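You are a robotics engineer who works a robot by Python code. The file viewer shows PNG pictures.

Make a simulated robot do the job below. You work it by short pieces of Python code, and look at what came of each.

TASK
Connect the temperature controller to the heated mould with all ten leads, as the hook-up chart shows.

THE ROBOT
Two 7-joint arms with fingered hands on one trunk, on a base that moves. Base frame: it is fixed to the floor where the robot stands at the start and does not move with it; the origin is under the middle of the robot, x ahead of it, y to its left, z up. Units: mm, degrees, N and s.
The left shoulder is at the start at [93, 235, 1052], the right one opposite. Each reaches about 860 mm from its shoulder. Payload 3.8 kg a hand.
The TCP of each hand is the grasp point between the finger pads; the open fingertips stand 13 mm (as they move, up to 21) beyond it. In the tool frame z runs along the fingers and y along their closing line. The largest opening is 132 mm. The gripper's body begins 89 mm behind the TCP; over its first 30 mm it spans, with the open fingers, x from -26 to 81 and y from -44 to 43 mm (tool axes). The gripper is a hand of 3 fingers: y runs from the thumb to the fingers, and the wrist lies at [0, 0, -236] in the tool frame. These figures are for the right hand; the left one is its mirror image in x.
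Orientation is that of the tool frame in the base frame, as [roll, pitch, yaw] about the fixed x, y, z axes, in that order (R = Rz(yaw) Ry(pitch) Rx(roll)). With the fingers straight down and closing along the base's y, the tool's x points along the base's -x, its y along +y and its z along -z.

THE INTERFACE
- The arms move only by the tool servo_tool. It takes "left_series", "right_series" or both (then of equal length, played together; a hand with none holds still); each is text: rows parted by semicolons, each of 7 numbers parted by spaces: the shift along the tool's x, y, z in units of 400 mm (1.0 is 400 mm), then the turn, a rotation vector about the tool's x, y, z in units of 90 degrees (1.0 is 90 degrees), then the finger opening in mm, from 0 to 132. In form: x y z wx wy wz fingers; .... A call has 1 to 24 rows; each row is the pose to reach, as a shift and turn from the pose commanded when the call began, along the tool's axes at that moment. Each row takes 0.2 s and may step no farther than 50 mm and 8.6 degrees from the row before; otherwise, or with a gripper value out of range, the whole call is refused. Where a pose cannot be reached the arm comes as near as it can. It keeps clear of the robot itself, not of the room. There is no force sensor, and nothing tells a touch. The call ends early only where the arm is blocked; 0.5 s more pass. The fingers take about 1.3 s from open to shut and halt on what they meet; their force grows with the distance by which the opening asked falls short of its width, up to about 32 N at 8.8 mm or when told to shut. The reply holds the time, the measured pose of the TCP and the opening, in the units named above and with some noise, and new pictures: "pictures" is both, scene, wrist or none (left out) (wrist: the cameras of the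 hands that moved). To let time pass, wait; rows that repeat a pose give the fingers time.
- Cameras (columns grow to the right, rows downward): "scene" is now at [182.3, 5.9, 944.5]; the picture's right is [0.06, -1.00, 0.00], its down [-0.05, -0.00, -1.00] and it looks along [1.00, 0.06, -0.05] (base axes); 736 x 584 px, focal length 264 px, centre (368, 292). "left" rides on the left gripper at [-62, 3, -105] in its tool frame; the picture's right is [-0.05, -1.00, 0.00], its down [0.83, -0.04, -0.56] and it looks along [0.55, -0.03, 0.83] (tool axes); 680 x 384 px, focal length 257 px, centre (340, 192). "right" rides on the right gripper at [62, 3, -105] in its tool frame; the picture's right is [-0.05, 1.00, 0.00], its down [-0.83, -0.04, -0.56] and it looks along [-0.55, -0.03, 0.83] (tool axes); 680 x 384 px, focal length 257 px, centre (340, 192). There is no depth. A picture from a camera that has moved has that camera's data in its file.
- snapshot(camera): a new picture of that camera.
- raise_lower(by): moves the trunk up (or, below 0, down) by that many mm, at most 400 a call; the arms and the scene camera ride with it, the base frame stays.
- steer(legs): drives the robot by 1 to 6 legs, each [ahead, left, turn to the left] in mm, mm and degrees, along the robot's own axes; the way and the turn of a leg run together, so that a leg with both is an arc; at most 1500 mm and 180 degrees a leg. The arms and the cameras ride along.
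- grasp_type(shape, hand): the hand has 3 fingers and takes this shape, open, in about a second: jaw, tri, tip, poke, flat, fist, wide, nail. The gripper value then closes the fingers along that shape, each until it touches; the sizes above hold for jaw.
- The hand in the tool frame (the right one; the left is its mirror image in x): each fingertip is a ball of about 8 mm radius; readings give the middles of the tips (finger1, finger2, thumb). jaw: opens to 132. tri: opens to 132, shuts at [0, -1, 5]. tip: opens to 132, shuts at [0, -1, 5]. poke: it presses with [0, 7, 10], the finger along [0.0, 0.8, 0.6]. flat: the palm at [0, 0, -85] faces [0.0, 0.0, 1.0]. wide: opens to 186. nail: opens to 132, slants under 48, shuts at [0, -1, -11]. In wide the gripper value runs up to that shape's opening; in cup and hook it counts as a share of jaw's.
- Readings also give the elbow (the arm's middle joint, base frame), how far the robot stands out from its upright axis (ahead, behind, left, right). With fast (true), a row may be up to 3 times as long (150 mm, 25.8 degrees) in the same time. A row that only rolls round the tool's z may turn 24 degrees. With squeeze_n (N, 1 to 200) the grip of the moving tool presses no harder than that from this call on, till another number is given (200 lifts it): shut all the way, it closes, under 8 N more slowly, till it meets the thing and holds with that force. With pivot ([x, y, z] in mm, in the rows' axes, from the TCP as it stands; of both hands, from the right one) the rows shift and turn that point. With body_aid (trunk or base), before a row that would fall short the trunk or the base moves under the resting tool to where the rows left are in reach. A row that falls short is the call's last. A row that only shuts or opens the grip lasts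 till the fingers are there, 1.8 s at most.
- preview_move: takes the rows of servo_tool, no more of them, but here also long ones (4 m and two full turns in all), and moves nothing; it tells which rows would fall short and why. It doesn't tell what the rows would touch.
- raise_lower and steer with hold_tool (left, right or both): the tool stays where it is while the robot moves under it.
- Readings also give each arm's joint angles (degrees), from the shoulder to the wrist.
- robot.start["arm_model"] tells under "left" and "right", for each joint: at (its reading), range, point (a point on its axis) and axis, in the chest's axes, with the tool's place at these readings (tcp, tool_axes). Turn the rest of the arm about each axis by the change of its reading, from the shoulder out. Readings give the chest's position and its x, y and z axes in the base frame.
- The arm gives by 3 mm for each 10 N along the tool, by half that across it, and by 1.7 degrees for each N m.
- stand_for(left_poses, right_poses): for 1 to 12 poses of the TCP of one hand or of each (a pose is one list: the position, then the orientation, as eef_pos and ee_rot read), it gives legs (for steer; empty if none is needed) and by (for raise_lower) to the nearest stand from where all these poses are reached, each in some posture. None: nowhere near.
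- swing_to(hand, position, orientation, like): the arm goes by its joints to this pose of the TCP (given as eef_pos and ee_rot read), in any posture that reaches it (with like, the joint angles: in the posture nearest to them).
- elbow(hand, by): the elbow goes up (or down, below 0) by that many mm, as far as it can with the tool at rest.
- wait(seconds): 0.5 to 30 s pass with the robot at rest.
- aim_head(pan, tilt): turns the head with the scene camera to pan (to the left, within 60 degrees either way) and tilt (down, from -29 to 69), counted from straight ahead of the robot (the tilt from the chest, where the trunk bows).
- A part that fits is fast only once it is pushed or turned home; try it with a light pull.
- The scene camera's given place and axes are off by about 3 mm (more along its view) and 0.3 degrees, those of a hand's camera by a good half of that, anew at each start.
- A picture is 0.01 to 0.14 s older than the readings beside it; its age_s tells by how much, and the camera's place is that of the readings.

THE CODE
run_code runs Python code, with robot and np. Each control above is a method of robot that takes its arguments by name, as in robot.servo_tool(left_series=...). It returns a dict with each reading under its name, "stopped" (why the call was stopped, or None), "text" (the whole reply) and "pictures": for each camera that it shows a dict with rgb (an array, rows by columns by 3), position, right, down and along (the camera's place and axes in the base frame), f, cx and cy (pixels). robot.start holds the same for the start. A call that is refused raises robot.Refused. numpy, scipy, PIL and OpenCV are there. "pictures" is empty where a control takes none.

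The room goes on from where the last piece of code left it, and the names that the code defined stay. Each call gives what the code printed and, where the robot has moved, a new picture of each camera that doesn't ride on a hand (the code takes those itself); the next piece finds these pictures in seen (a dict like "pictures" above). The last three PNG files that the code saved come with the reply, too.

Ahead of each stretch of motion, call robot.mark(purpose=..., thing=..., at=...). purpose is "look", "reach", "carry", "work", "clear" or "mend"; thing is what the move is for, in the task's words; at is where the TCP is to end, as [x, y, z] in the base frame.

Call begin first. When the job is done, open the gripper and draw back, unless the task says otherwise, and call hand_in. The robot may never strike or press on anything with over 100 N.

Request:
begin()

```text
The code runs in /workdir/runs/start0.
t: 0.0
left_eef_pos: [441.8, 223.1, 987.5]
left_ee_rot: [-179.9, 0.1, 180.0]
left_width: 132.0
left_shape: jaw
left_fingertips: [[-12.1, 73.9, 5.3], [11.7, 74.2, 5.3], [0.0, -75.1, 4.7]]
left_joint angles: [107.0, 75.7, -42.8, 113.9, -71.8, 112.8, -21.5]
left_elbow: [315.4, 464.7, 1098.4]
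right_eef_pos: [427.0, -101.0, 987.6]
right_ee_rot: [180.0, 0.1, 180.0]
right_width: 131.9
right_shape: jaw
right_fingertips: [[12.3, 74.3, 4.4], [-12.4, 73.4, 4.8], [0.4, -75.5, 3.9]]
right_joint angles: [114.1, 54.4, -45.7, 111.8, 105.6, -114.6, -2.5]
right_elbow: [384.4, -365.6, 1092.2]
trunk travel left (down, up): [-350.0, 132.0]
robot x, y, heading: [-0.4, -4.8, 0.2]
stands out: [529.0, 280.0, 538.0, 438.0]
chest position: [46.0, -0.8, 1050.0]
chest axes: [[0.874, 0.0, -0.4859], [0.0, 1.0, 0.0], [0.4859, 0.0, 0.874]]
head pan, tilt: [3.7, 2.8]
at 0 s; pictures: scene
```

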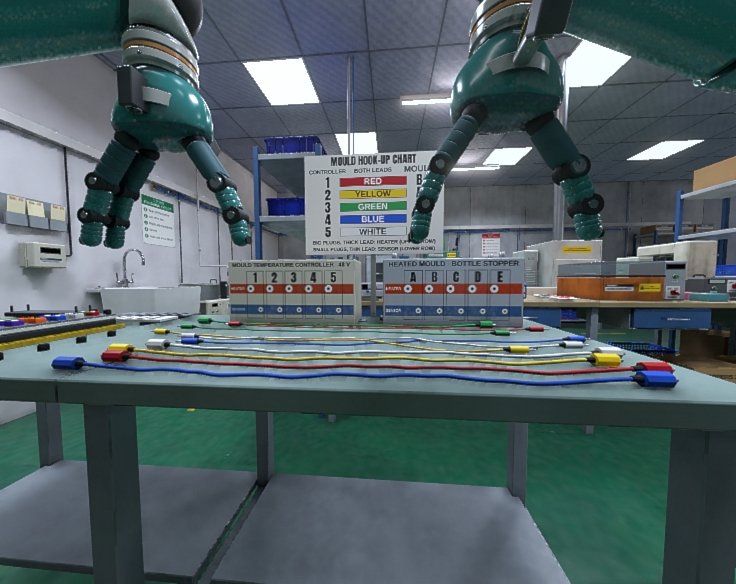

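```python
from PIL import Image
import json, os
print(os.getcwd())
print({k:(v if k not in('pictures',) else list(v)) for k,v in robot.start.items() if k not in ('text',)})
def save(p,name,scale=1,crop=None):
    im=Image.fromarray(p['rgb'] if isinstance(p,dict) else p)
    if crop: im=im.crop(crop)
    if scale!=1: im=im.resize((int(im.width*scale),int(im.height*scale)),Image.LANCZOS)
    im.save(name)
S=robot.snapshot(camera='scene')['pictures']['scene']
L=robot.snapshot(camera='left')['pictures']['left']
R=robot.snapshot(camera='right')['pictures']['right']
for p in (S,L,R): print({k:v for k,v in p.items() if k!='rgb'})
save(S,'s.png',4,(220,140,540,340)); save(L,'l.png',2); save(R,'r.png',2)
```

```text
/workdir/runs/start0
{'stopped': None, 't': 0.0, 'left_eef_pos': [441.8, 223.1, 987.5], 'left_ee_rot': [-179.9, 0.1, 180.0], 'left_width': 132.0, 'left_shape': 'jaw', 'left_fingertips': [[-12.1, 73.9, 5.3], [11.7, 74.2, 5.3], [0.0, -75.1, 4.7]], 'left_joint angles': [107.0, 75.7, -42.8, 113.9, -71.8, 112.8, -21.5], 'left_elbow': [315.4, 464.7, 1098.4], 'right_eef_pos': [427.0, -101.0, 987.6], 'right_ee_rot': [180.0, 0.1, 180.0], 'right_width': 131.9, 'right_shape': 'jaw', 'right_fingertips': [[12.3, 74.3, 4.4], [-12.4, 73.4, 4.8], [0.4, -75.5, 3.9]], 'right_joint angles': [114.1, 54.4, -45.7, 111.8, 105.6, -114.6, -2.5], 'right_elbow': [384.4, -365.6, 1092.2], 'trunk travel left (down, up)': [-350.0, 132.0], 'robot x, y, heading': [-0.4, -4.8, 0.2], 'stands out': [529.0, 280.0, 538.0, 438.0], 'chest position': [46.0, -0.8, 1050.0], 'chest axes': [[0.874, 0.0, -0.4859], [0.0, 1.0, 0.0], [0.4859, 0.0, 0.874]], 'head pan, tilt': [3.7, 2.8], 'pictures': ['scene', 'right', 'left'], 'arm_model': {'left': {'at': [107.03, 75.7, -42.83, 113.91, -71.85, 112.79, -21.54], 'range':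 [[-66.0, 170.0], [-23.0, 147.0], [-147.0, 147.0], [2.0, 144.0], [-164.0, 164.0], [-115.0, 115.0], [-172.0, 172.0]], 'point': [[20.0, 173.9, 0.0], [39.5, 235.1, 25.2], [87.8, 309.5, 63.7], [210.6, 465.5, 175.1], [238.4, 397.5, 242.5], [260.2, 224.0, 344.4], [287.0, 224.0, 296.3]], 'axis': [[0.0, -0.9553, -0.2955], [-0.2929, -0.2826, 0.9134], [-0.4995, -0.7694, -0.3982], [0.7971, -0.228, -0.5592], [-0.1079, 0.8573, -0.5033], [0.813, 0.3675, 0.4517], [-0.4858, 0.0003, 0.8741]], 'slides': [False, False, False, False, False, False, False], 'tcp': [375.1, 224.0, 137.8], 'tool_axes': [[-0.8741, -0.0003, -0.4858], [-0.0002, 1.0, -0.0004], [0.4858, -0.0003, -0.8741]]}, 'right': {'at': [114.07, 54.38, -45.7, 111.82, 105.65, -114.64, -2.52], 'range': [[-66.0, 170.0], [-23.0, 147.0], [-147.0, 147.0], [2.0, 144.0], [-164.0, 164.0], [-115.0, 115.0], [-172.0, 172.0]], 'point': [[20.0, -173.9, 0.0], [38.6, -234.4, 27.4], [109.0, -281.0, 74.7], [276.4, -366.4, 203.1], [281.6, -284.6, 259.8], [247.6, -100.8, 337.5], [274.4, -100.8, 289.4]], 'axis': [[0.0, -0.9553, 0.2955], [0.4078, -0.2698, -0.8723], [0.7274, -0.4815, 0.489], [-0.6774, -0.3893, 0.6242], [-0.1681, 0.908, 0.3839], [0.8723, -0.0444, 0.4869], [0.4874, 0.0002, -0.8732]], 'slides': [False, False, False, False, False, False, False], 'tcp': [362.7, -100.8, 131.1], 'tool_axes': [[-0.8732, 0.0004, -0.4874], [0.0002, 1.0, 0.0004], [0.4874, 0.0002, -0.8732]]}}}
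{'position': array([182.3,   5.9, 944.5]), 'right': array([ 0.0642, -0.9979,  0.    ]), 'down': array([-0.0491, -0.0032, -0.9988]), 'along': array([ 0.9967,  0.0641, -0.0492]), 'f': 263.7, 'cx': 368.0, 'cy': 292.0, 'age_s': 0.024}
{'position': array([ 502.7,  226.9, 1091. ]), 'right': array([ 5.150e-02, -9.986e-01, -2.000e-04]), 'down': array([-0.83  , -0.0429,  0.5561]), 'along': array([-0.5553, -0.0283, -0.8312]), 'f': 257.2, 'cx': 340.0, 'cy': 192.0, 'age_s': 0.036}
{'position': array([ 366.3,  -97.4, 1092.1]), 'right': array([5.270e-02, 9.986e-01, 1.000e-04]), 'down': array([ 0.8289, -0.0439,  0.5576]), 'along': array([ 0.5567, -0.0294, -0.8302]), 'f': 257.2, 'cx': 340.0, 'cy': 192.0, 'age_s': 0.031}
at 0 s; pictures: s.png, l.png, r.png
```

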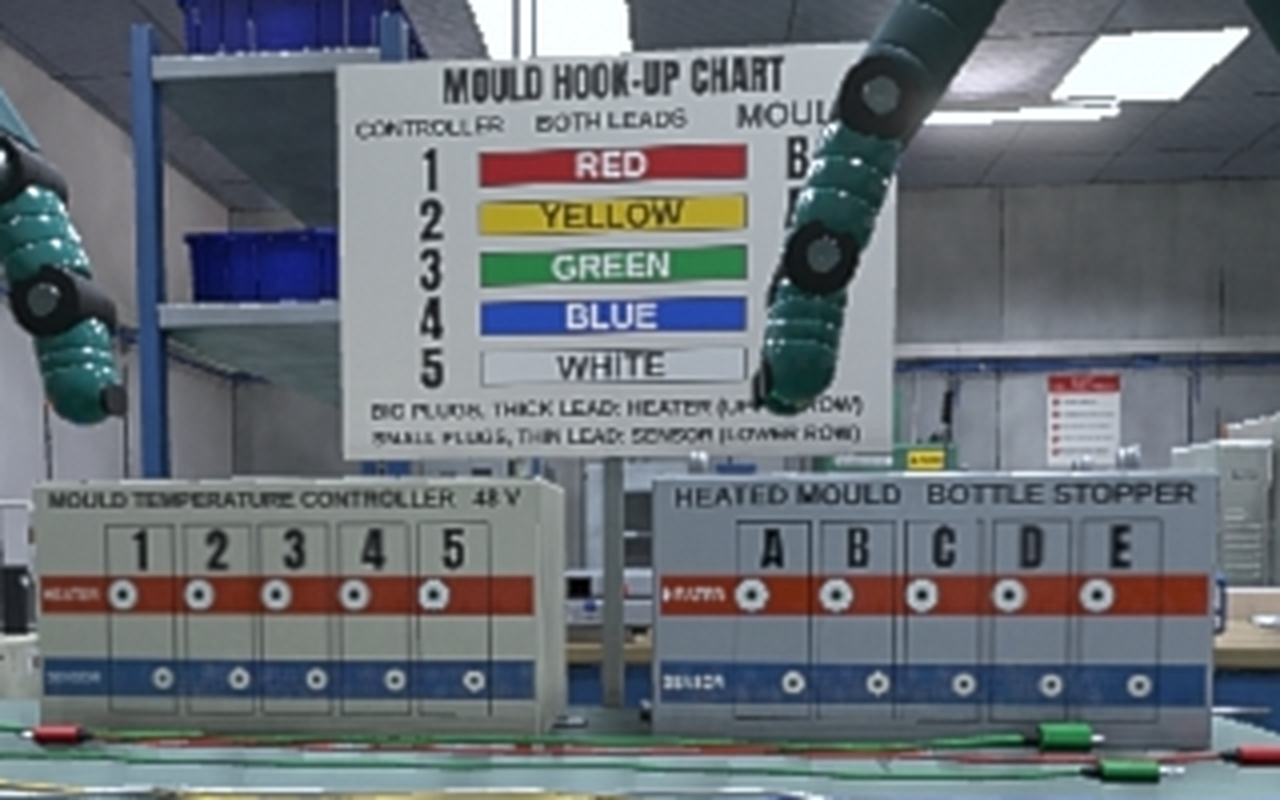

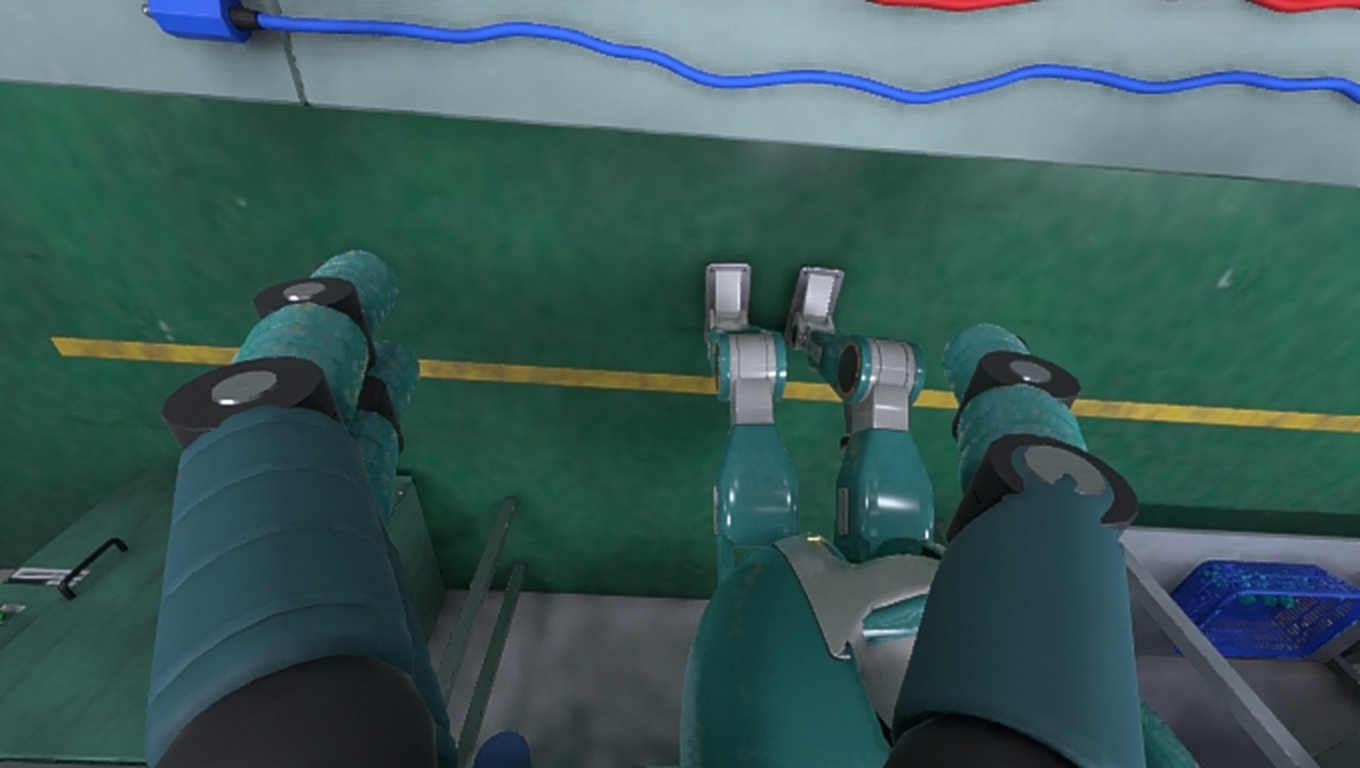

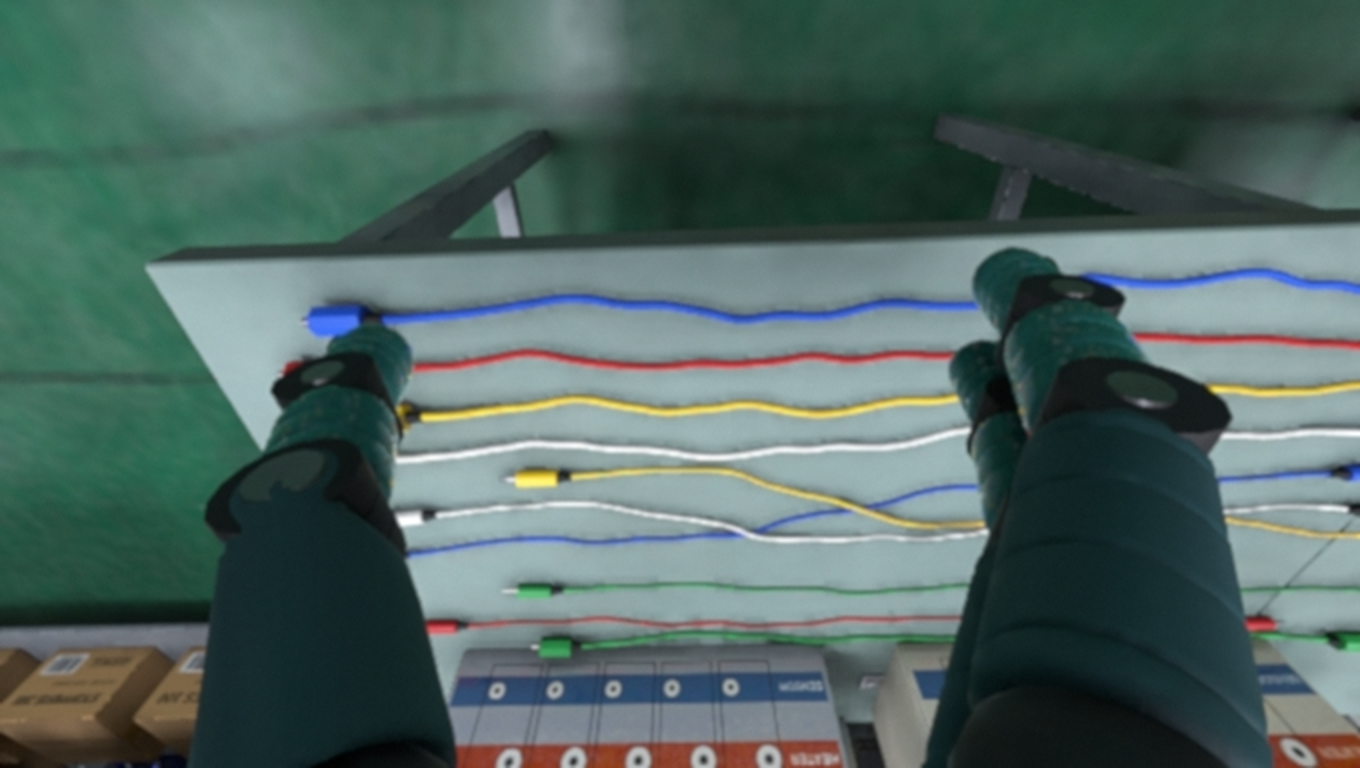

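```python
import cv2
from PIL import ImageDraw
from scipy.spatial.transform import Rotation as Rot
np.set_printoptions(precision=2,suppress=True,linewidth=150)
def ray(p,u,v):
    d=p['along']+p['right']*(u-p['cx'])/p['f']+p['down']*(v-p['cy'])/p['f']
    return np.array(p['position'],float),d/np.linalg.norm(d)
def proj(p,X):
    d=np.asarray(X,float)-p['position']; z=d@p['along']
    return np.array([p['cx']+p['f']*(d@p['right'])/z,p['cy']+p['f']*(d@p['down'])/z]).T
def onz(p,u,v,z):
    o,d=ray(p,u,v); return o+d*(z-o[2])/d[2]
def tri(obs):
    A=np.zeros((3,3));b=np.zeros(3)
    for p,u,v in obs:
        o,d=ray(p,u,v);M=np.eye(3)-np.outer(d,d);A+=M;b+=M@o
    X=np.linalg.solve(A,b)
    return X,[proj(p,X)-[u,v] for p,u,v in obs]
def zoom(p,name,crop,scale,step=10,marks=()):
    # pixel (i,j) covers [i,i+1); ticks are in those continuous coordinates
    im=Image.fromarray(p['rgb']).crop(crop); im=im.resize((im.width*scale,im.height*scale),Image.BICUBIC)
    d=ImageDraw.Draw(im)
    for u in range((crop[0]//step+1)*step,crop[2],step):
        x=(u-crop[0])*scale; d.line([x,0,x,6],fill=(255,0,255)); d.text((x+2,6),str(u),fill=(255,0,255))
    for v in range((crop[1]//step+1)*step,crop[3],step):
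        y=(v-crop[1])*scale; d.line([0,y,6,y],fill=(255,0,255)); d.text((8,y-5),str(v),fill=(255,0,255))
    for m in marks:
        x=(m[0]-crop[0])*scale;y=(m[1]-crop[1])*scale
        d.line([x-5,y,x+5,y],fill=(255,0,255));d.line([x,y-5,x,y+5],fill=(255,0,255))
    if name: im.save(name)
    return im
zoom(S,'a.png',(30,290,300,400),5,20); zoom(S,'b.png',(440,290,710,400),5,20)
# socket pairs: scene px, right-camera px
sc={'Ah':(220+752/4,140+595/4),'Eh':(220+1097/4,140+595/4),'As':(220+793/4,140+682/4),'Es':(220+1139/4,140+685/4),'5h':(220+433/4,140+594/4)}
rc={'Ah':(768/2,758/2),'Eh':(510/2,761/2),'As':(730/2,687/2),'Es':(497/2,690/2),'5h':(1297/2,751/2)}
for k in sc: print(k,tri([(S,*sc[k]),(R,*rc[k])]))
print('blue R',tri([(S,658,380),(R,337/2,320/2)]))
print('yel s R',tri([(S,519,349),(R,537/2,479/2)]))
print('green h R',tri([(S,486.5,324),(R,555/2,647/2)]))
print('blue L',tri([(S,67,363),(L,195/2,15/2)]))
```

```text
Ah (array([841.35, -52.04, 919.89]), [array([0.35, 0.19]), array([0.54, 0.31])])
Eh (array([ 831.8 , -255.89,  921.11]), [array([0.21, 0.04]), array([0.22, 0.06])])
As (array([840.48, -77.66, 866.01]), [array([0.37, 0.17]), array([0.48, 0.23])])
Es (array([ 832.22, -282.19,  867.06]), [array([0.37, 0.06]), array([0.39, 0.09])])
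5h (array([615.  , 117.16, 966.42]), [array([-10.45, -22.72]), array([-61.23, -45.76])])
blue R (array([ 486.86, -294.85,  833.68]), [array([0.96, 0.01]), array([0.74, 0.24])])
yel s R (array([ 614.89, -209.52,  832.3 ]), [array([0.37, 0.07]), array([0.33, 0.08])])
green h R (array([ 817.16, -234.14,  838.29]), [array([0.22, 0.05]), array([0.2 , 0.04])])
blue L (array([500.54, 425.4 , 833.12]), [array([0.61, 0.12]), array([-0.44,  0.56])])
at 0 s; pictures: a.png, b.png
```

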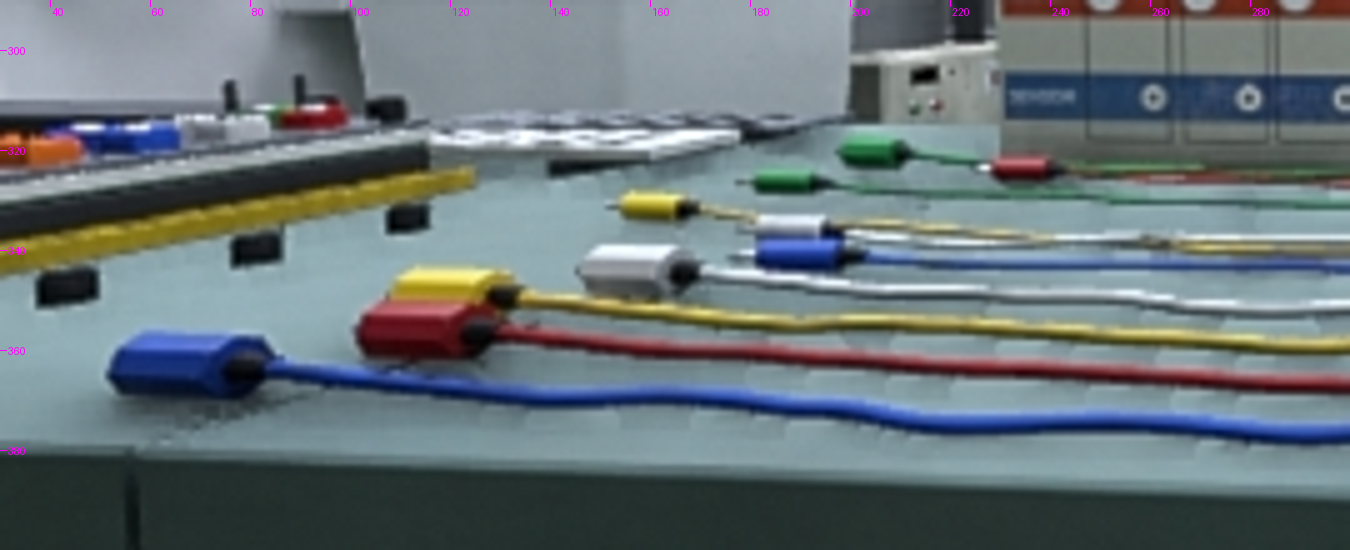

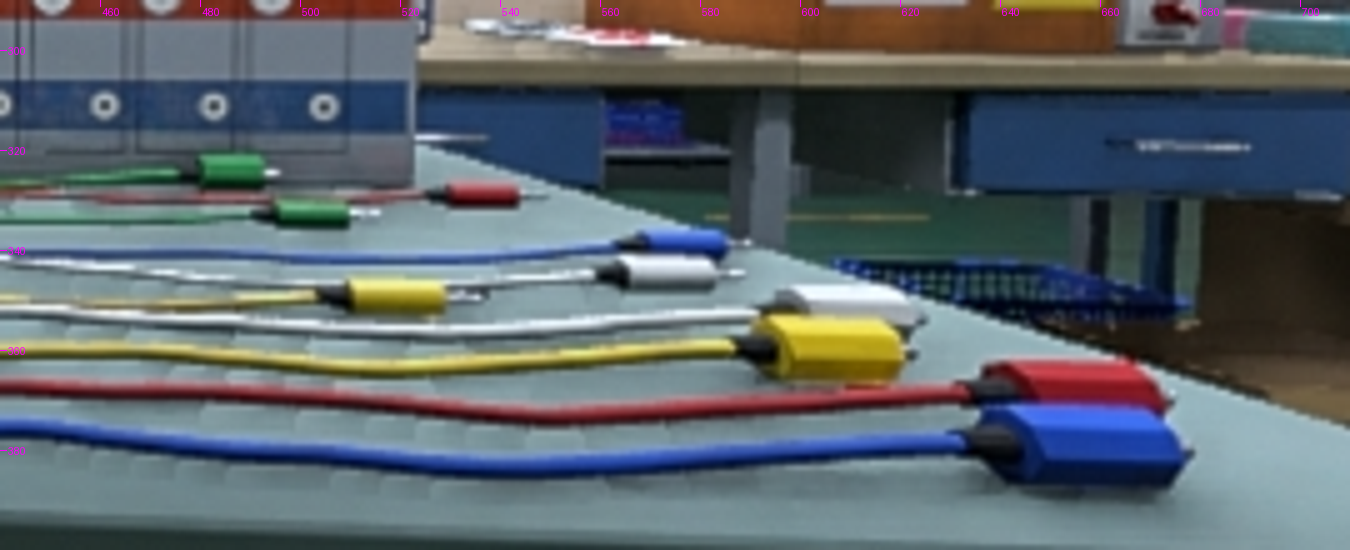

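```python
zoom(R,'a.png',(190,220,440,384),5,20)
zoom(S,'b.png',(440,290,560,345),11,10)
AM=robot.start['arm_model']
def fk(h,q,chest=None):
    m=AM[h]; Rm=np.eye(3); t=np.zeros(3); pts=[];axs=[]
    for i in range(7):
        a=np.array(m['axis'][i]);a=a/np.linalg.norm(a);p=np.array(m['point'][i])
        pts.append(Rm@p+t);axs.append(Rm@a)
        Ri=Rot.from_rotvec(a*np.radians(q[i]-m['at'][i])).as_matrix()
        t=Rm@(p-Ri@p)+t; Rm=Rm@Ri
    P=Rm@np.array(m['tcp'])+t; Q=Rm@np.array(m['tool_axes']).T
    pts=np.array(pts);axs=np.array(axs)
    if chest is not None:
        c,C=chest; P=C@P+c;Q=C@Q;pts=pts@C.T+c;axs=axs@C.T
    return P,Q,pts,axs
def chest_of(r): return np.array(r['chest position']),np.array(r['chest axes']).T
st=robot.start
for h in('left','right'):
    P,Q,pts,_=fk(h,st[h+'_joint angles'],chest_of(st)); print(P,Q,pts,sep='\n')
def RPY(Q): return Rot.from_matrix(Q).as_euler('xyz',degrees=True)
def toolR(h,yaw,tilt=0):
    # yaw: heading of the plug's pin (deg); camera behind the plug; tilt leans the fingers toward the pin
    c,s=np.cos(np.radians(yaw)),np.sin(np.radians(yaw)); f=np.array([c,s,0]);up=np.array([0,0,1.])
    t=np.radians(tilt); z=-up*np.cos(t)+f*np.sin(t); fw=f*np.cos(t)+up*np.sin(t)
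    x=-fw if h=='right' else fw
    return np.array([x,np.cross(z,x),z]).T
def pose(h,p,yaw,tilt=0): return [float(v) for v in list(p)+list(RPY(toolR(h,yaw,tilt)))]
for tilt in (0,20,35):
    lp=[pose('left',p,y,tilt) for p,y in [((500,425,835),90),((815,420,835),90),((820,330,920),0),((820,100,866),0)]]
    rp=[pose('right',p,y,tilt) for p,y in [((487,-295,835),-90),((815,-235,835),-90),((760,-350,835),-90),((815,-50,920),0),((810,-282,866),0)]]
    r=robot.stand_for(left_poses=lp,right_poses=rp); print(tilt,r)
```

```text
[440.63 223.19 988.15]
[[-1. -0. -0.]
 [-0.  1. -0.]
 [ 0. -0. -1.]]
[[  63.48  173.1  1040.28]
 [  92.77  234.3  1052.82]
 [ 153.68  308.71 1062.98]
 [ 315.13  464.73 1100.62]
 [ 372.2   396.76 1146.03]
 [ 440.82  223.3  1224.55]
 [ 440.82  223.28 1169.48]]
[ 427.03 -101.51  988.58]
[[-1.  0.  0.]
 [ 0.  1.  0.]
 [-0.  0. -1.]]
[[  63.48 -174.7  1040.28]
 [  93.05 -235.2  1055.2 ]
 [ 177.55 -281.81 1062.38]
 [ 386.21 -367.26 1093.38]
 [ 418.33 -285.48 1140.44]
 [ 426.42 -101.7  1224.9 ]
 [ 426.54 -101.65 1169.84]]
0 {'stopped': None, 'text': 'legs: [[225.0, 75.0, 0.0]]\nby: -100.0', 'legs': [[225.0, 75.0, 0.0]], 'by': -100.0, 'pictures': {}}
20 {'stopped': None, 'text': 'legs: [[225.0, 75.0, 0.0]]\nby: -200.0', 'legs': [[225.0, 75.0, 0.0]], 'by': -200.0, 'pictures': {}}
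35 {'stopped': None, 'text': 'legs: [[300.0, -75.0, 0.0]]\nby: 100.0', 'legs': [[300.0, -75.0, 0.0]], 'by': 100.0, 'pictures': {}}
at 0 s; pictures: scene, a.png, b.png
```

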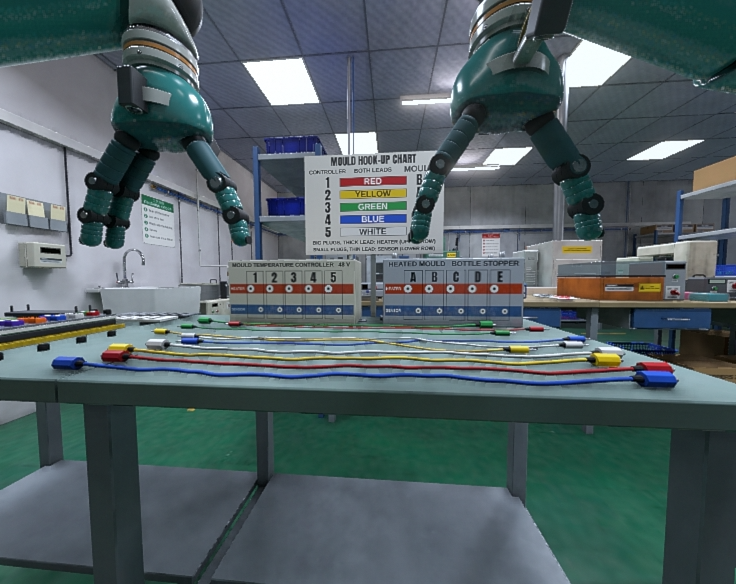

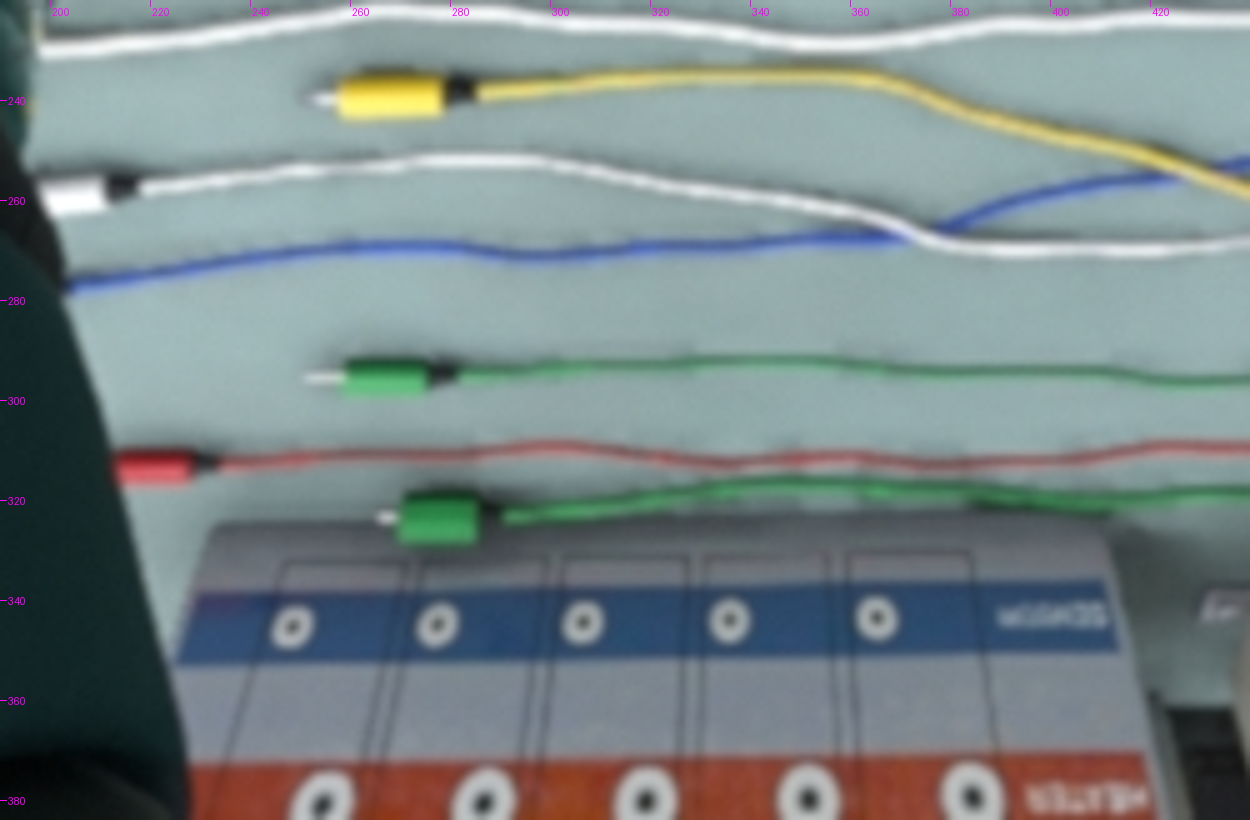

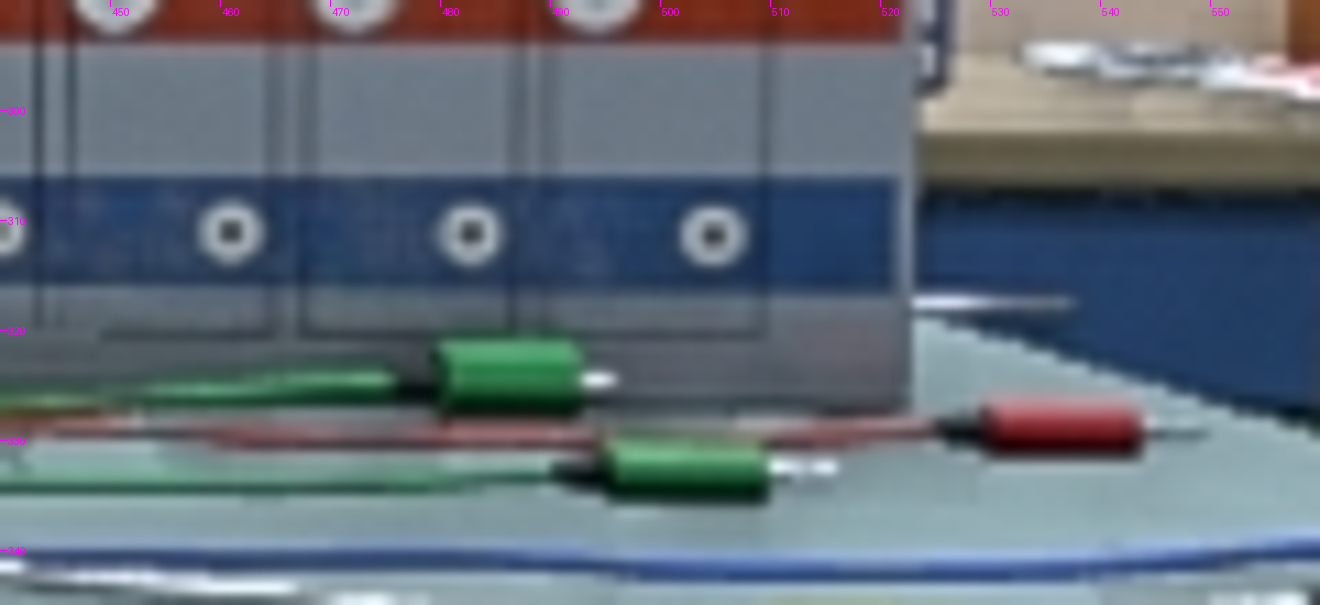

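```python
a=zoom(S,None,(70,130,270,270),5,20); b=zoom(S,None,(400,110,620,260),5,20)
a.save('a.png'); b.save('b.png')
from scipy.optimize import least_squares
def ik(h,P,Q,chest,q0,w=0.02,margin=3):
    rg=np.array(AM[h]['range']); lo=rg[:,0]+margin;hi=rg[:,1]-margin
    q0=np.clip(np.array(q0,float),lo+.01,hi-.01)
    def f(q):
        p,R_,_,_=fk(h,q,chest)
        return np.r_[p-P,np.degrees(Rot.from_matrix(R_@Q.T).as_rotvec())*3,w*(q-q0)]
    s=least_squares(f,q0,bounds=(lo,hi),max_nfev=60)
    return s.x,np.linalg.norm(s.fun[:3]),np.linalg.norm(s.fun[3:6])/3
c0,C0=chest_of(st)
T={'left':[((500,425,835),90),((640,330,835),90),((815,420,835),90),((820,330,920),0),((820,100,866),0)],
   'right':[((487,-295,835),-90),((615,-210,835),-90),((815,-235,835),-90),((760,-350,835),-90),((815,-50,920),0),((810,-282,866),0)]}
for dx,dy,dz in [(150,50,0),(200,50,0),(200,50,80)]:
  print('stand',dx,dy,dz)
  for h in T:
    for p,y in T[h]:
        q0=np.array(st[h+'_joint angles']); 
        if h=='left': q0[6]=(-110 if y else -160)
        best=None
        for q6 in ([-110,70] if y else [-160,160]) if h=='left' else [-90,90] if y else [0]:
            q0[6]=q6
            r=ik(h,np.array(p,float),toolR(h,y,0),(c0+[dx,dy,dz],C0),q0)
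            if best is None or r[1]+r[2]<best[1]+best[2]-.1: best=r
        print(h,p,y,best[0].round(0),round(best[1],1),round(best[2],1))
```

```text
stand 150 50 0
left (500, 425, 835) 90 [  90.  118.  -68.  135.  -79.   73. -139.] 0.0 0.0
left (640, 330, 835) 90 [  88.   80.  -50.  110.  -89.   94. -128.] 0.0 0.0
left (815, 420, 835) 90 [ 104.   60.  -61.   49.  -96.   95. -168.] 0.0 0.0
left (820, 330, 920) 0 [115.  54. -61.  50. -95. 103. 112.] 0.0 0.0
left (820, 100, 866) 0 [120.  26. -66.  37. -96.  97. 127.] 0.0 0.0
right (487, -295, 835) -90 [ 93. 115. -68. 140. 100. -74.  49.] 0.0 0.0
right (615, -210, 835) -90 [ 90.  80. -52. 117.  92. -93.  58.] 0.0 0.0
right (815, -235, 835) -90 [103.  54. -55.  56.  80. -98.  24.] 0.0 0.0
right (760, -350, 835) -90 [ 94.  72. -53.  69.  86. -96.  19.] 0.0 0.0
right (815, -50, 920) 0 [ 121.   35.  -64.   45.   85. -102.  -53.] 0.0 0.0
right (810, -282, 866) 0 [107.  60. -60.  55.  85. -98. -71.] 0.0 0.0
stand 200 50 0
left (500, 425, 835) 90 [  40.  144.  -35.  141.  -61.   42. -152.] 0.5 0.2
left (640, 330, 835) 90 [  85.   86.  -49.  122.  -86.   91. -123.] 0.0 0.0
left (815, 420, 835) 90 [  97.   70.  -56.   71.  -93.   95. -158.] 0.0 0.0
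left (820, 330, 920) 0 [109.  63. -56.  71. -92. 105. 123.] 0.0 0.0
left (820, 100, 866) 0 [114.  35. -63.  63. -96.  99. 142.] 0.0 0.0
right (487, -295, 835) -90 [ 33. 144. -25. 141. 124. -44.  30.] 9.0 4.1
right (615, -210, 835) -90 [ 90.  87. -54. 128.  95. -89.  64.] 0.0 0.0
right (815, -235, 835) -90 [  97.   62.  -52.   76.   82. -100.   34.] 0.0 0.0
right (760, -350, 835) -90 [ 90.  82. -54.  85.  91. -93.  25.] 0.0 0.0
right (815, -50, 920) 0 [ 116.   43.  -60.   68.   87. -105.  -40.] 0.0 0.0
right (810, -282, 866) 0 [100.  69. -56.  75.  87. -99. -61.] 0.0 0.0
stand 200 50 80
left (500, 425, 835) 90 [  44.  122.  -44.  141.  -91.   50. -132.] 0.2 0.1
left (640, 330, 835) 90 [  78.   83.  -55.  121.  -96.   83. -122.] 0.0 0.0
left (815, 420, 835) 90 [  90.   68.  -58.   69.  -95.   87. -158.] 0.0 0.0
left (820, 330, 920) 0 [101.  63. -58.  74. -94.  97. 124.] 0.0 0.0
left (820, 100, 866) 0 [108.  34. -66.  63. -99.  92. 142.] 0.0 0.0
right (487, -295, 835) -90 [  4. 144. -14. 141. 100. -26.  50.] 5.3 2.4
right (615, -210, 835) -90 [ 70.  79. -45. 126.  81. -89.  63.] 0.0 0.0
right (815, -235, 835) -90 [ 89.  59. -51.  74.  77. -93.  33.] 0.0 0.0
right (760, -350, 835) -90 [ 81.  78. -53.  84.  86. -85.  25.] 0.0 0.0
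right (815, -50, 920) 0 [109.  43. -62.  71.  84. -98. -39.] 0.0 0.0
right (810, -282, 866) 0 [ 93.  67. -58.  75.  85. -90. -61.] 0.0 0.0
at 0 s; pictures: a.png, b.png
```

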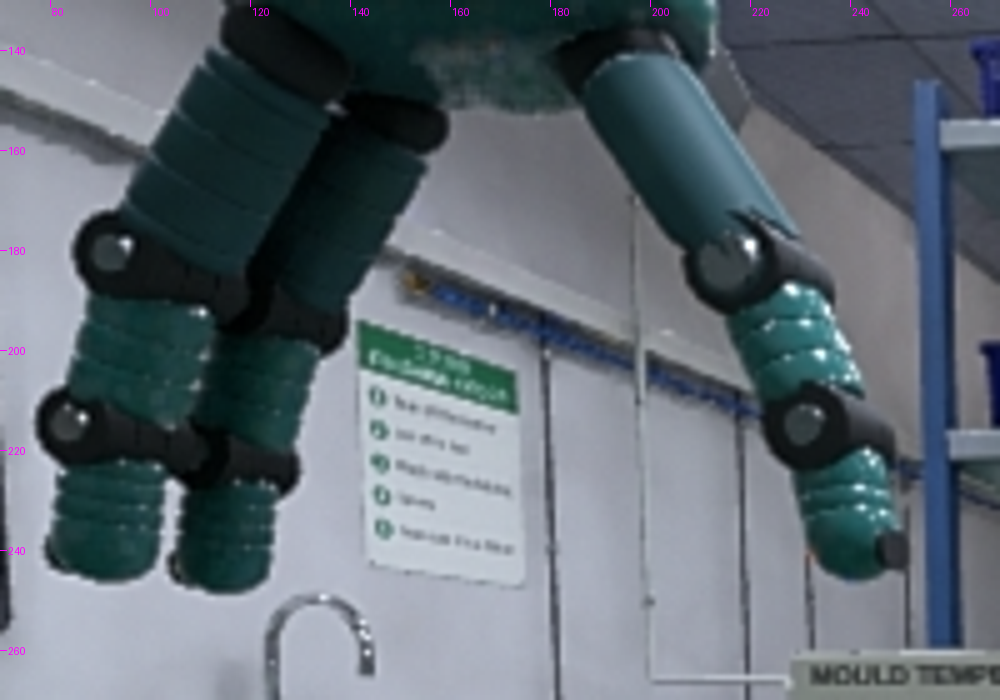

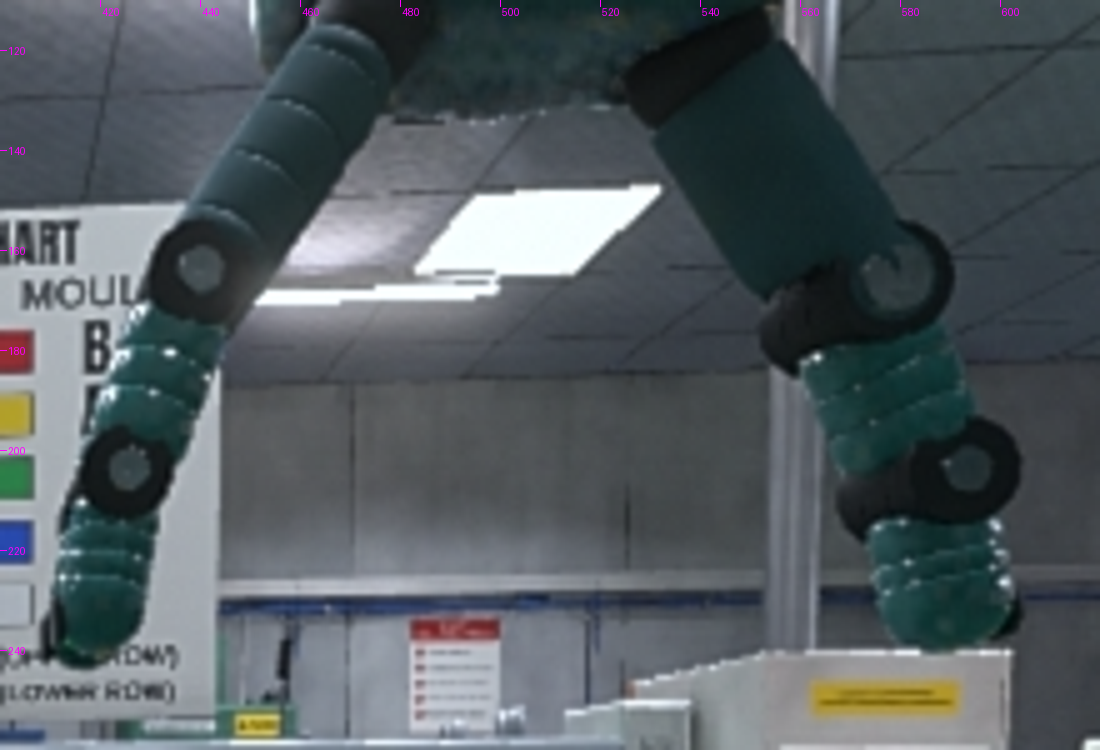

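```python
print('red s L',tri([(S,234.5,323.5),(R,1260/2,623/2)]))
print('green h L',tri([(S,204.5,320.5),(R,1352/2,640/2)]))
print('box bottom R',tri([(S,522.5,327.5),(R,233,324.5)]))
for n,(u,v,z) in dict(redsR=(536.5,329,834),greensR=(502.5,332.5,834),bluesR=(576.5,339,834),whitesR=(573.5,344,834),yelsR=(519,349,833),
   greensL=(187,326,834),yelsL=(160.5,331,834),whitesL=(188,336,834),bluesL=(190,341,834),whL=(156,344,836),yhL=(119,349,835),rhL=(115,355,835),
   whR=(609,352,835),yhR=(606,359.5,835),rhR=(655,369,834)).items(): print(n,onz(S,u,v,z))
print('edge',[onz(R,u/2,v/2,827) for u,v in [(148,265),(268,445),(900,238),(1350,222)]],[onz(S,u,v,827) for u,v in[(710,375),(525,320)]])
q0=np.array(st['left_joint angles'])
for tgt in [(590,270,990),(520,260,1000)]:
  q1,e,e2=ik('left',np.array(tgt,float),toolR('left',90,5),(c0,C0),[100,70,-50,90,90,-100,60]); print(q1,e,e2)
  for s in np.linspace(0,1,9):
    P,Q,pts,_=fk('left',q0+(q1-q0)*s,(c0,C0)); print(round(s,2),P,Q[:,2],pts[5])
```

```text
red s L (array([815.25, 383.27, 834.73]), [array([-0.63, -0.62]), array([-1.8 , -0.75])])
green h L (array([848.61, 484.3 , 834.95]), [array([-0.19, -0.19]), array([-0.58, -0.27])])
box bottom R (array([ 834.18, -324.68,  827.99]), [array([0.05, 0.01]), array([ 0.01, -0.03])])
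redsR [ 783.89 -329.08  834.  ]
greensR [ 739.66 -237.01  834.  ]
bluesR [ 687.44 -346.91  834.  ]
whitesR [ 647.83 -314.7   834.  ]
yelsR [ 612.51 -207.77  833.  ]
greensL [769.82 470.69 834.  ]
yelsL [709.17 482.23 834.  ]
whitesL [665.9  387.14 834.  ]
bluesL [626.68 352.8  834.  ]
whL [594.6  387.49 836.  ]
yhL [564.57 421.31 835.  ]
rhL [533.59 394.24 835.  ]
whR [ 595.89 -330.23  835.  ]
yhR [ 556.59 -294.86  835.  ]
rhR [ 523.43 -325.72  834.  ]
edge [array([ 452.09, -388.12,  827.  ]), array([ 578.89, -386.87,  827.  ]), array([458.56,  12.6 , 827.  ]), array([462.33, 241.36, 827.  ])] [array([ 526.33, -391.97,  827.  ]), array([ 961.61, -395.49,  827.  ])]
[ 119.76   65.38  -62.64   76.12   92.76 -112.     38.74] 0.005675680791944787 0.003741649974696325
0.0 [440.63 223.19 988.15] [-0. -0. -1.] [ 440.82  223.3  1224.55]
0.12 [ 424.48   91.86 1034.51] [-0.16 -0.56 -0.81] [ 462.4   225.17 1226.01]
0.25 [ 444.14    7.61 1148.94] [-0.17 -0.93 -0.33] [ 483.33  227.37 1226.78]
0.38 [ 527.24   -1.98 1266.24] [ 0.1  -0.98  0.17] [ 503.5   229.93 1226.98]
0.5 [ 650.48   54.32 1314.55] [ 0.54 -0.76  0.37] [ 522.83  232.89 1226.79]
0.62 [ 753.5   139.3  1263.97] [ 0.9  -0.41  0.16] [ 541.22  236.29 1226.37]
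0.75 [ 779.41  211.72 1146.44] [ 0.93 -0.12 -0.34] [ 558.59  240.17 1225.9 ]
0.88 [ 712.87  251.63 1033.74] [ 0.58  0.03 -0.81] [ 574.86  244.55 1225.55]
1.0 [590. 270. 990.] [ 0.    0.09 -1.  ] [ 589.98  249.45 1225.5 ]
[ 119.98   73.92  -61.7    95.05  101.46 -112.     51.17] 0.0038404576607703154 0.002731713434428965
0.0 [440.63 223.19 988.15] [-0. -0. -1.] [ 440.82  223.3  1224.55]
0.12 [ 410.24   93.99 1032.83] [-0.18 -0.55 -0.82] [ 451.62  224.05 1225.85]
0.25 [ 411.37    9.32 1145.06] [-0.22 -0.91 -0.35] [ 462.2   225.12 1227.1 ]
0.38 [ 477.58   -7.39 1262.04] [ 0.02 -0.99  0.14] [ 472.55  226.54 1228.34]
0.5 [ 590.51   34.93 1312.35] [ 0.46 -0.82  0.35] [ 482.64  228.32 1229.59]
0.62 [ 689.91  105.01 1264.79] [ 0.84 -0.53  0.14] [ 492.45  230.49 1230.9 ]
0.75 [ 714.68  170.88 1150.04] [ 0.9  -0.26 -0.35] [ 501.95  233.06 1232.29]
0.88 [ 645.61  219.28 1040.11] [ 0.57 -0.07 -0.82] [ 511.14  236.04 1233.81]
1.0 [ 520.  260. 1000.] [ 0.    0.09 -1.  ] [ 519.99  239.45 1235.5 ]
at 0 s; pictures: none, as the robot has not moved
```

```python
from scipy.interpolate import PchipInterpolator
state=dict(robot.start); LOG=[]
def upd(r):
    for k,v in r.items():
        if k not in('pictures','text'): state[k]=v
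    return r
def cur(h,r=None):
    r=r or state
    return np.array(r[h+'_eef_pos'],float),Rot.from_euler('xyz',r[h+'_ee_rot'],degrees=True).as_matrix()
CMD={h:[*cur(h),132.] for h in('left','right')}
def sync(h): CMD[h][0],CMD[h][1]=cur(h)
def plan(way,v=40,w=7.5,ease=True):
    # way: {hand:[(P,Q,width),...]} with equal numbers of waypoints; returns {hand:[(P,Q,width) per row]}
    K={h:[tuple(CMD[h])]+[(np.array(p,float),q,float(g)) for p,q,g in wp] for h,wp in way.items()}
    n=len(next(iter(K.values()))); t=[0]
    for i in range(1,n):
        c=0.3
        for k in K.values():
            c=max(c,np.linalg.norm(k[i][0]-k[i-1][0])/(v[i-1] if np.ndim(v) else v),np.degrees(Rot.from_matrix(k[i][1]@k[i-1][1].T).magnitude())/w,abs(k[i][2]-k[i-1][2])/22)
        t.append(t[-1]+c)
    t=np.array(t); F={}
    for h,k in K.items():
        Y=np.array([np.r_[p,Rot.from_matrix(q@k[0][1].T).as_rotvec(),g] for p,q,g in k]); F[h]=PchipInterpolator(t,Y,axis=0)
    N=max(1,int(np.ceil(t[-1]-1e-6)))
    while True:
        s=np.arange(1,N+1)/N
        if ease and N>=4: s=0.65*s+0.35*(1-np.cos(np.pi*s))/2
        out={};ok=True
        for h,k in K.items():
            Y=F[h](s*t[-1]); rows=[(y[:3],Rot.from_rotvec(y[3:6]).as_matrix()@k[0][1],y[6]) for y in Y]; out[h]=rows
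            pr=k[0]
            for r in rows:
                if np.linalg.norm(r[0]-pr[0])>49 or np.degrees(Rot.from_matrix(r[1]@pr[1].T).magnitude())>8.4: ok=False
                pr=r
        if ok: return out
        N+=1
def series(h,rows):
    P0,Q0,_=CMD[h]
    return '; '.join(' '.join('%.5f'%x for x in np.r_[Q0.T@(p-P0)/400,np.degrees(Rot.from_matrix(Q0.T@q).as_rotvec())/90])+' %.1f'%np.clip(g,0,132) for p,q,g in rows)
def play(rows,**kw):
    N=len(next(iter(rows.values()))); nc=int(np.ceil(N/24)); per=int(np.ceil(N/nc))
    for i in range(0,N,per):
        a={h+'_series':series(h,rw[i:i+per]) for h,rw in rows.items()}
        r=upd(robot.servo_tool(**a,**kw))
        for h,rw in rows.items(): CMD[h]=list(rw[i:i+per][-1])
        if r['stopped']:
            print('STOPPED',r['stopped']); print(r['text'])
            for h in rows: sync(h)
            break
    for h in rows:
        P,Q=cur(h); print(h,'rows',N,'pos',P,'err',P-CMD[h][0],'rot err',np.degrees(Rot.from_matrix(Q@CMD[h][1].T).as_rotvec()),'w',state[h+'_width'],'q',np.round(state[h+'_joint angles']))
    return r
def go(v=40,w=7.5,ease=True,kw={},**way): return play(plan(way,v,w,ease),**kw)
def prev(rows):
    r=robot.preview_move(**{h+'_series':series(h,rw) for h,rw in rows.items()}); print(r['text'])
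def snap(c):
    r=robot.snapshot(camera=c); upd(r); p=r['pictures'][c]; p['state']=dict(state); p['cam']=c; LOG.append(p); return p
S0,L0,R0=S,L,R
rows=plan({'right':[((580,-380,990),toolR('right',-90,5),40)]})
prev(rows)
robot.mark(purpose='reach',thing='red sensor lead, mould-end plug',at=[580,-380,990])
r=play(rows)
S=snap('scene'); R=snap('right')
print(robot.snapshot(camera='scene')['text'])
save(S,'a.png',4,(220,140,540,340)); save(R,'r.png',2)
```

```text
every row is in reach
right fingertips at the last pose, as now bent (base frame): [[654.0, -368.0, 984.0], [654.0, -392.0, 986.0], [505.0, -380.0, 986.0]]
right rows 13 pos [ 579.9 -379.2  989.6] err [-0.1  0.8 -0.4] rot err [-0.    0.3   0.07] w 37.8 q [ 121.   77.  -70.   74.   95. -109.   25.]
taken
at 3 s; pictures: scene, a.png, r.png
```

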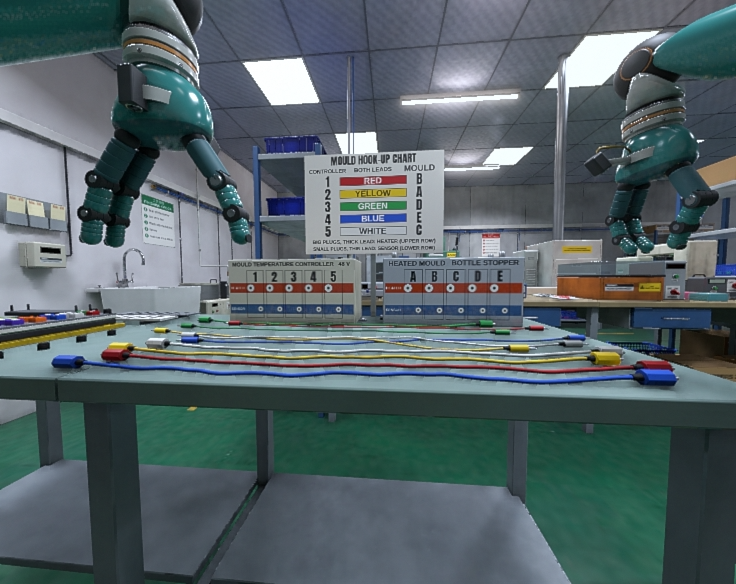

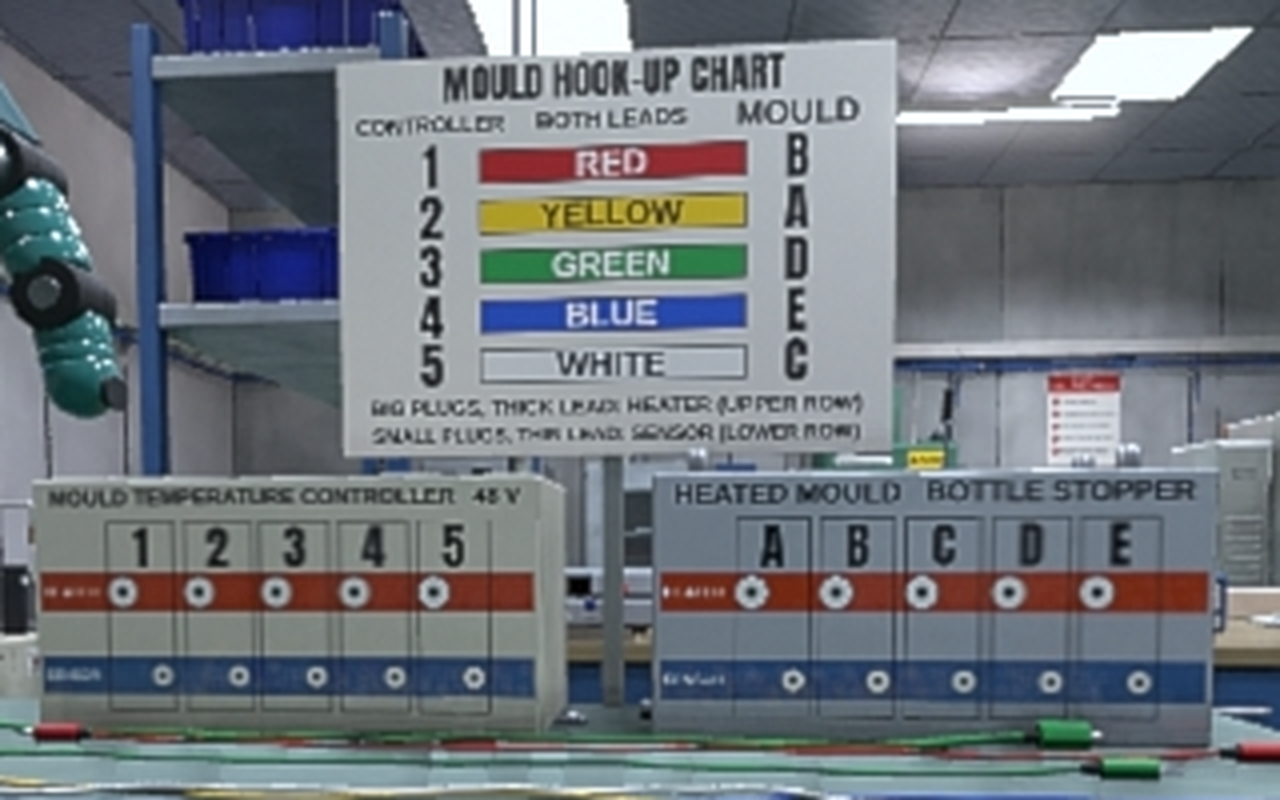

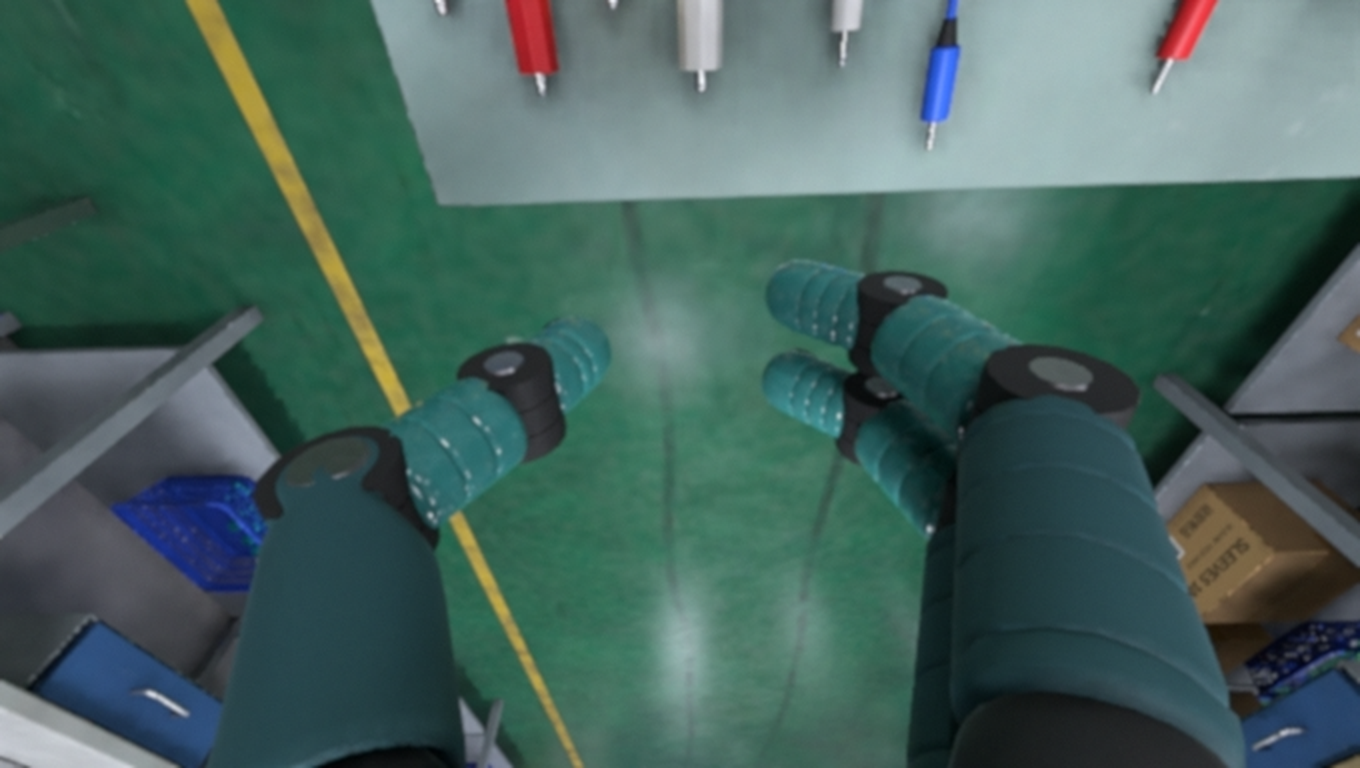

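```python
CHART={'red':('1','B'),'yellow':('2','A'),'green':('3','D'),'blue':('4','E'),'white':('5','C')}
S1,R1=S,R
tgt=(575,300,1000)
q1,e,e2=ik('left',np.array(tgt,float),toolR('left',90,5),chest_of(state),[115,70,-62,80,95,-105,35]); print(q1,e,e2)
robot.mark(purpose='reach',thing='red sensor lead, controller-end plug',at=list(tgt))
try:
    r=upd(robot.swing_to(hand='left',position=list(map(float,tgt)),orientation=[float(x) for x in RPY(toolR('left',90,5))],like=[float(x) for x in q1]))
    print(r['text']); sync('left')
except robot.Refused as e: print('refused',e)
```

```text
[ 121.52   71.    -64.81   78.95   95.55 -112.     36.87] 0.0010097041468525828 0.0007310732522103151
t: 9.9
left_eef_pos: [574.4, 300.7, 1001.4]
left_ee_rot: [-179.9, -5.0, 89.9]
left_width: 132.0
left_shape: jaw
left_fingertips: [[-12.1, 73.9, 5.3], [11.7, 74.2, 5.3], [0.0, -75.1, 4.7]]
left_joint angles: [123.0, 71.5, -68.3, 79.3, 97.2, -110.2, 36.8]
left_elbow: [336.6, 430.8, 1143.7]
right_eef_pos: [582.1, -377.4, 990.3]
right_ee_rot: [-179.8, 5.1, 90.2]
right_width: 39.2
right_shape: jaw
right_fingertips: [[11.8, 27.3, 4.8], [-11.6, 27.2, 5.1], [-0.3, -28.8, 4.0]]
right_joint angles: [120.6, 77.2, -69.6, 74.0, 94.7, -108.4, 24.7]
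right_elbow: [314.2, -453.8, 1137.8]
trunk travel left (down, up): [-350.0, 132.0]
robot x, y, heading: [-0.4, -4.8, 0.2]
stands out: [658.0, 280.0, 499.0, 521.0]
chest position: [46.3, 0.1, 1049.4]
chest axes: [[0.8747, 0.0, -0.4847], [0.0, 1.0, -0.0001], [0.4847, 0.0001, 0.8747]]
head pan, tilt: [3.7, 2.8]
at 10 s; pictures: scene
```

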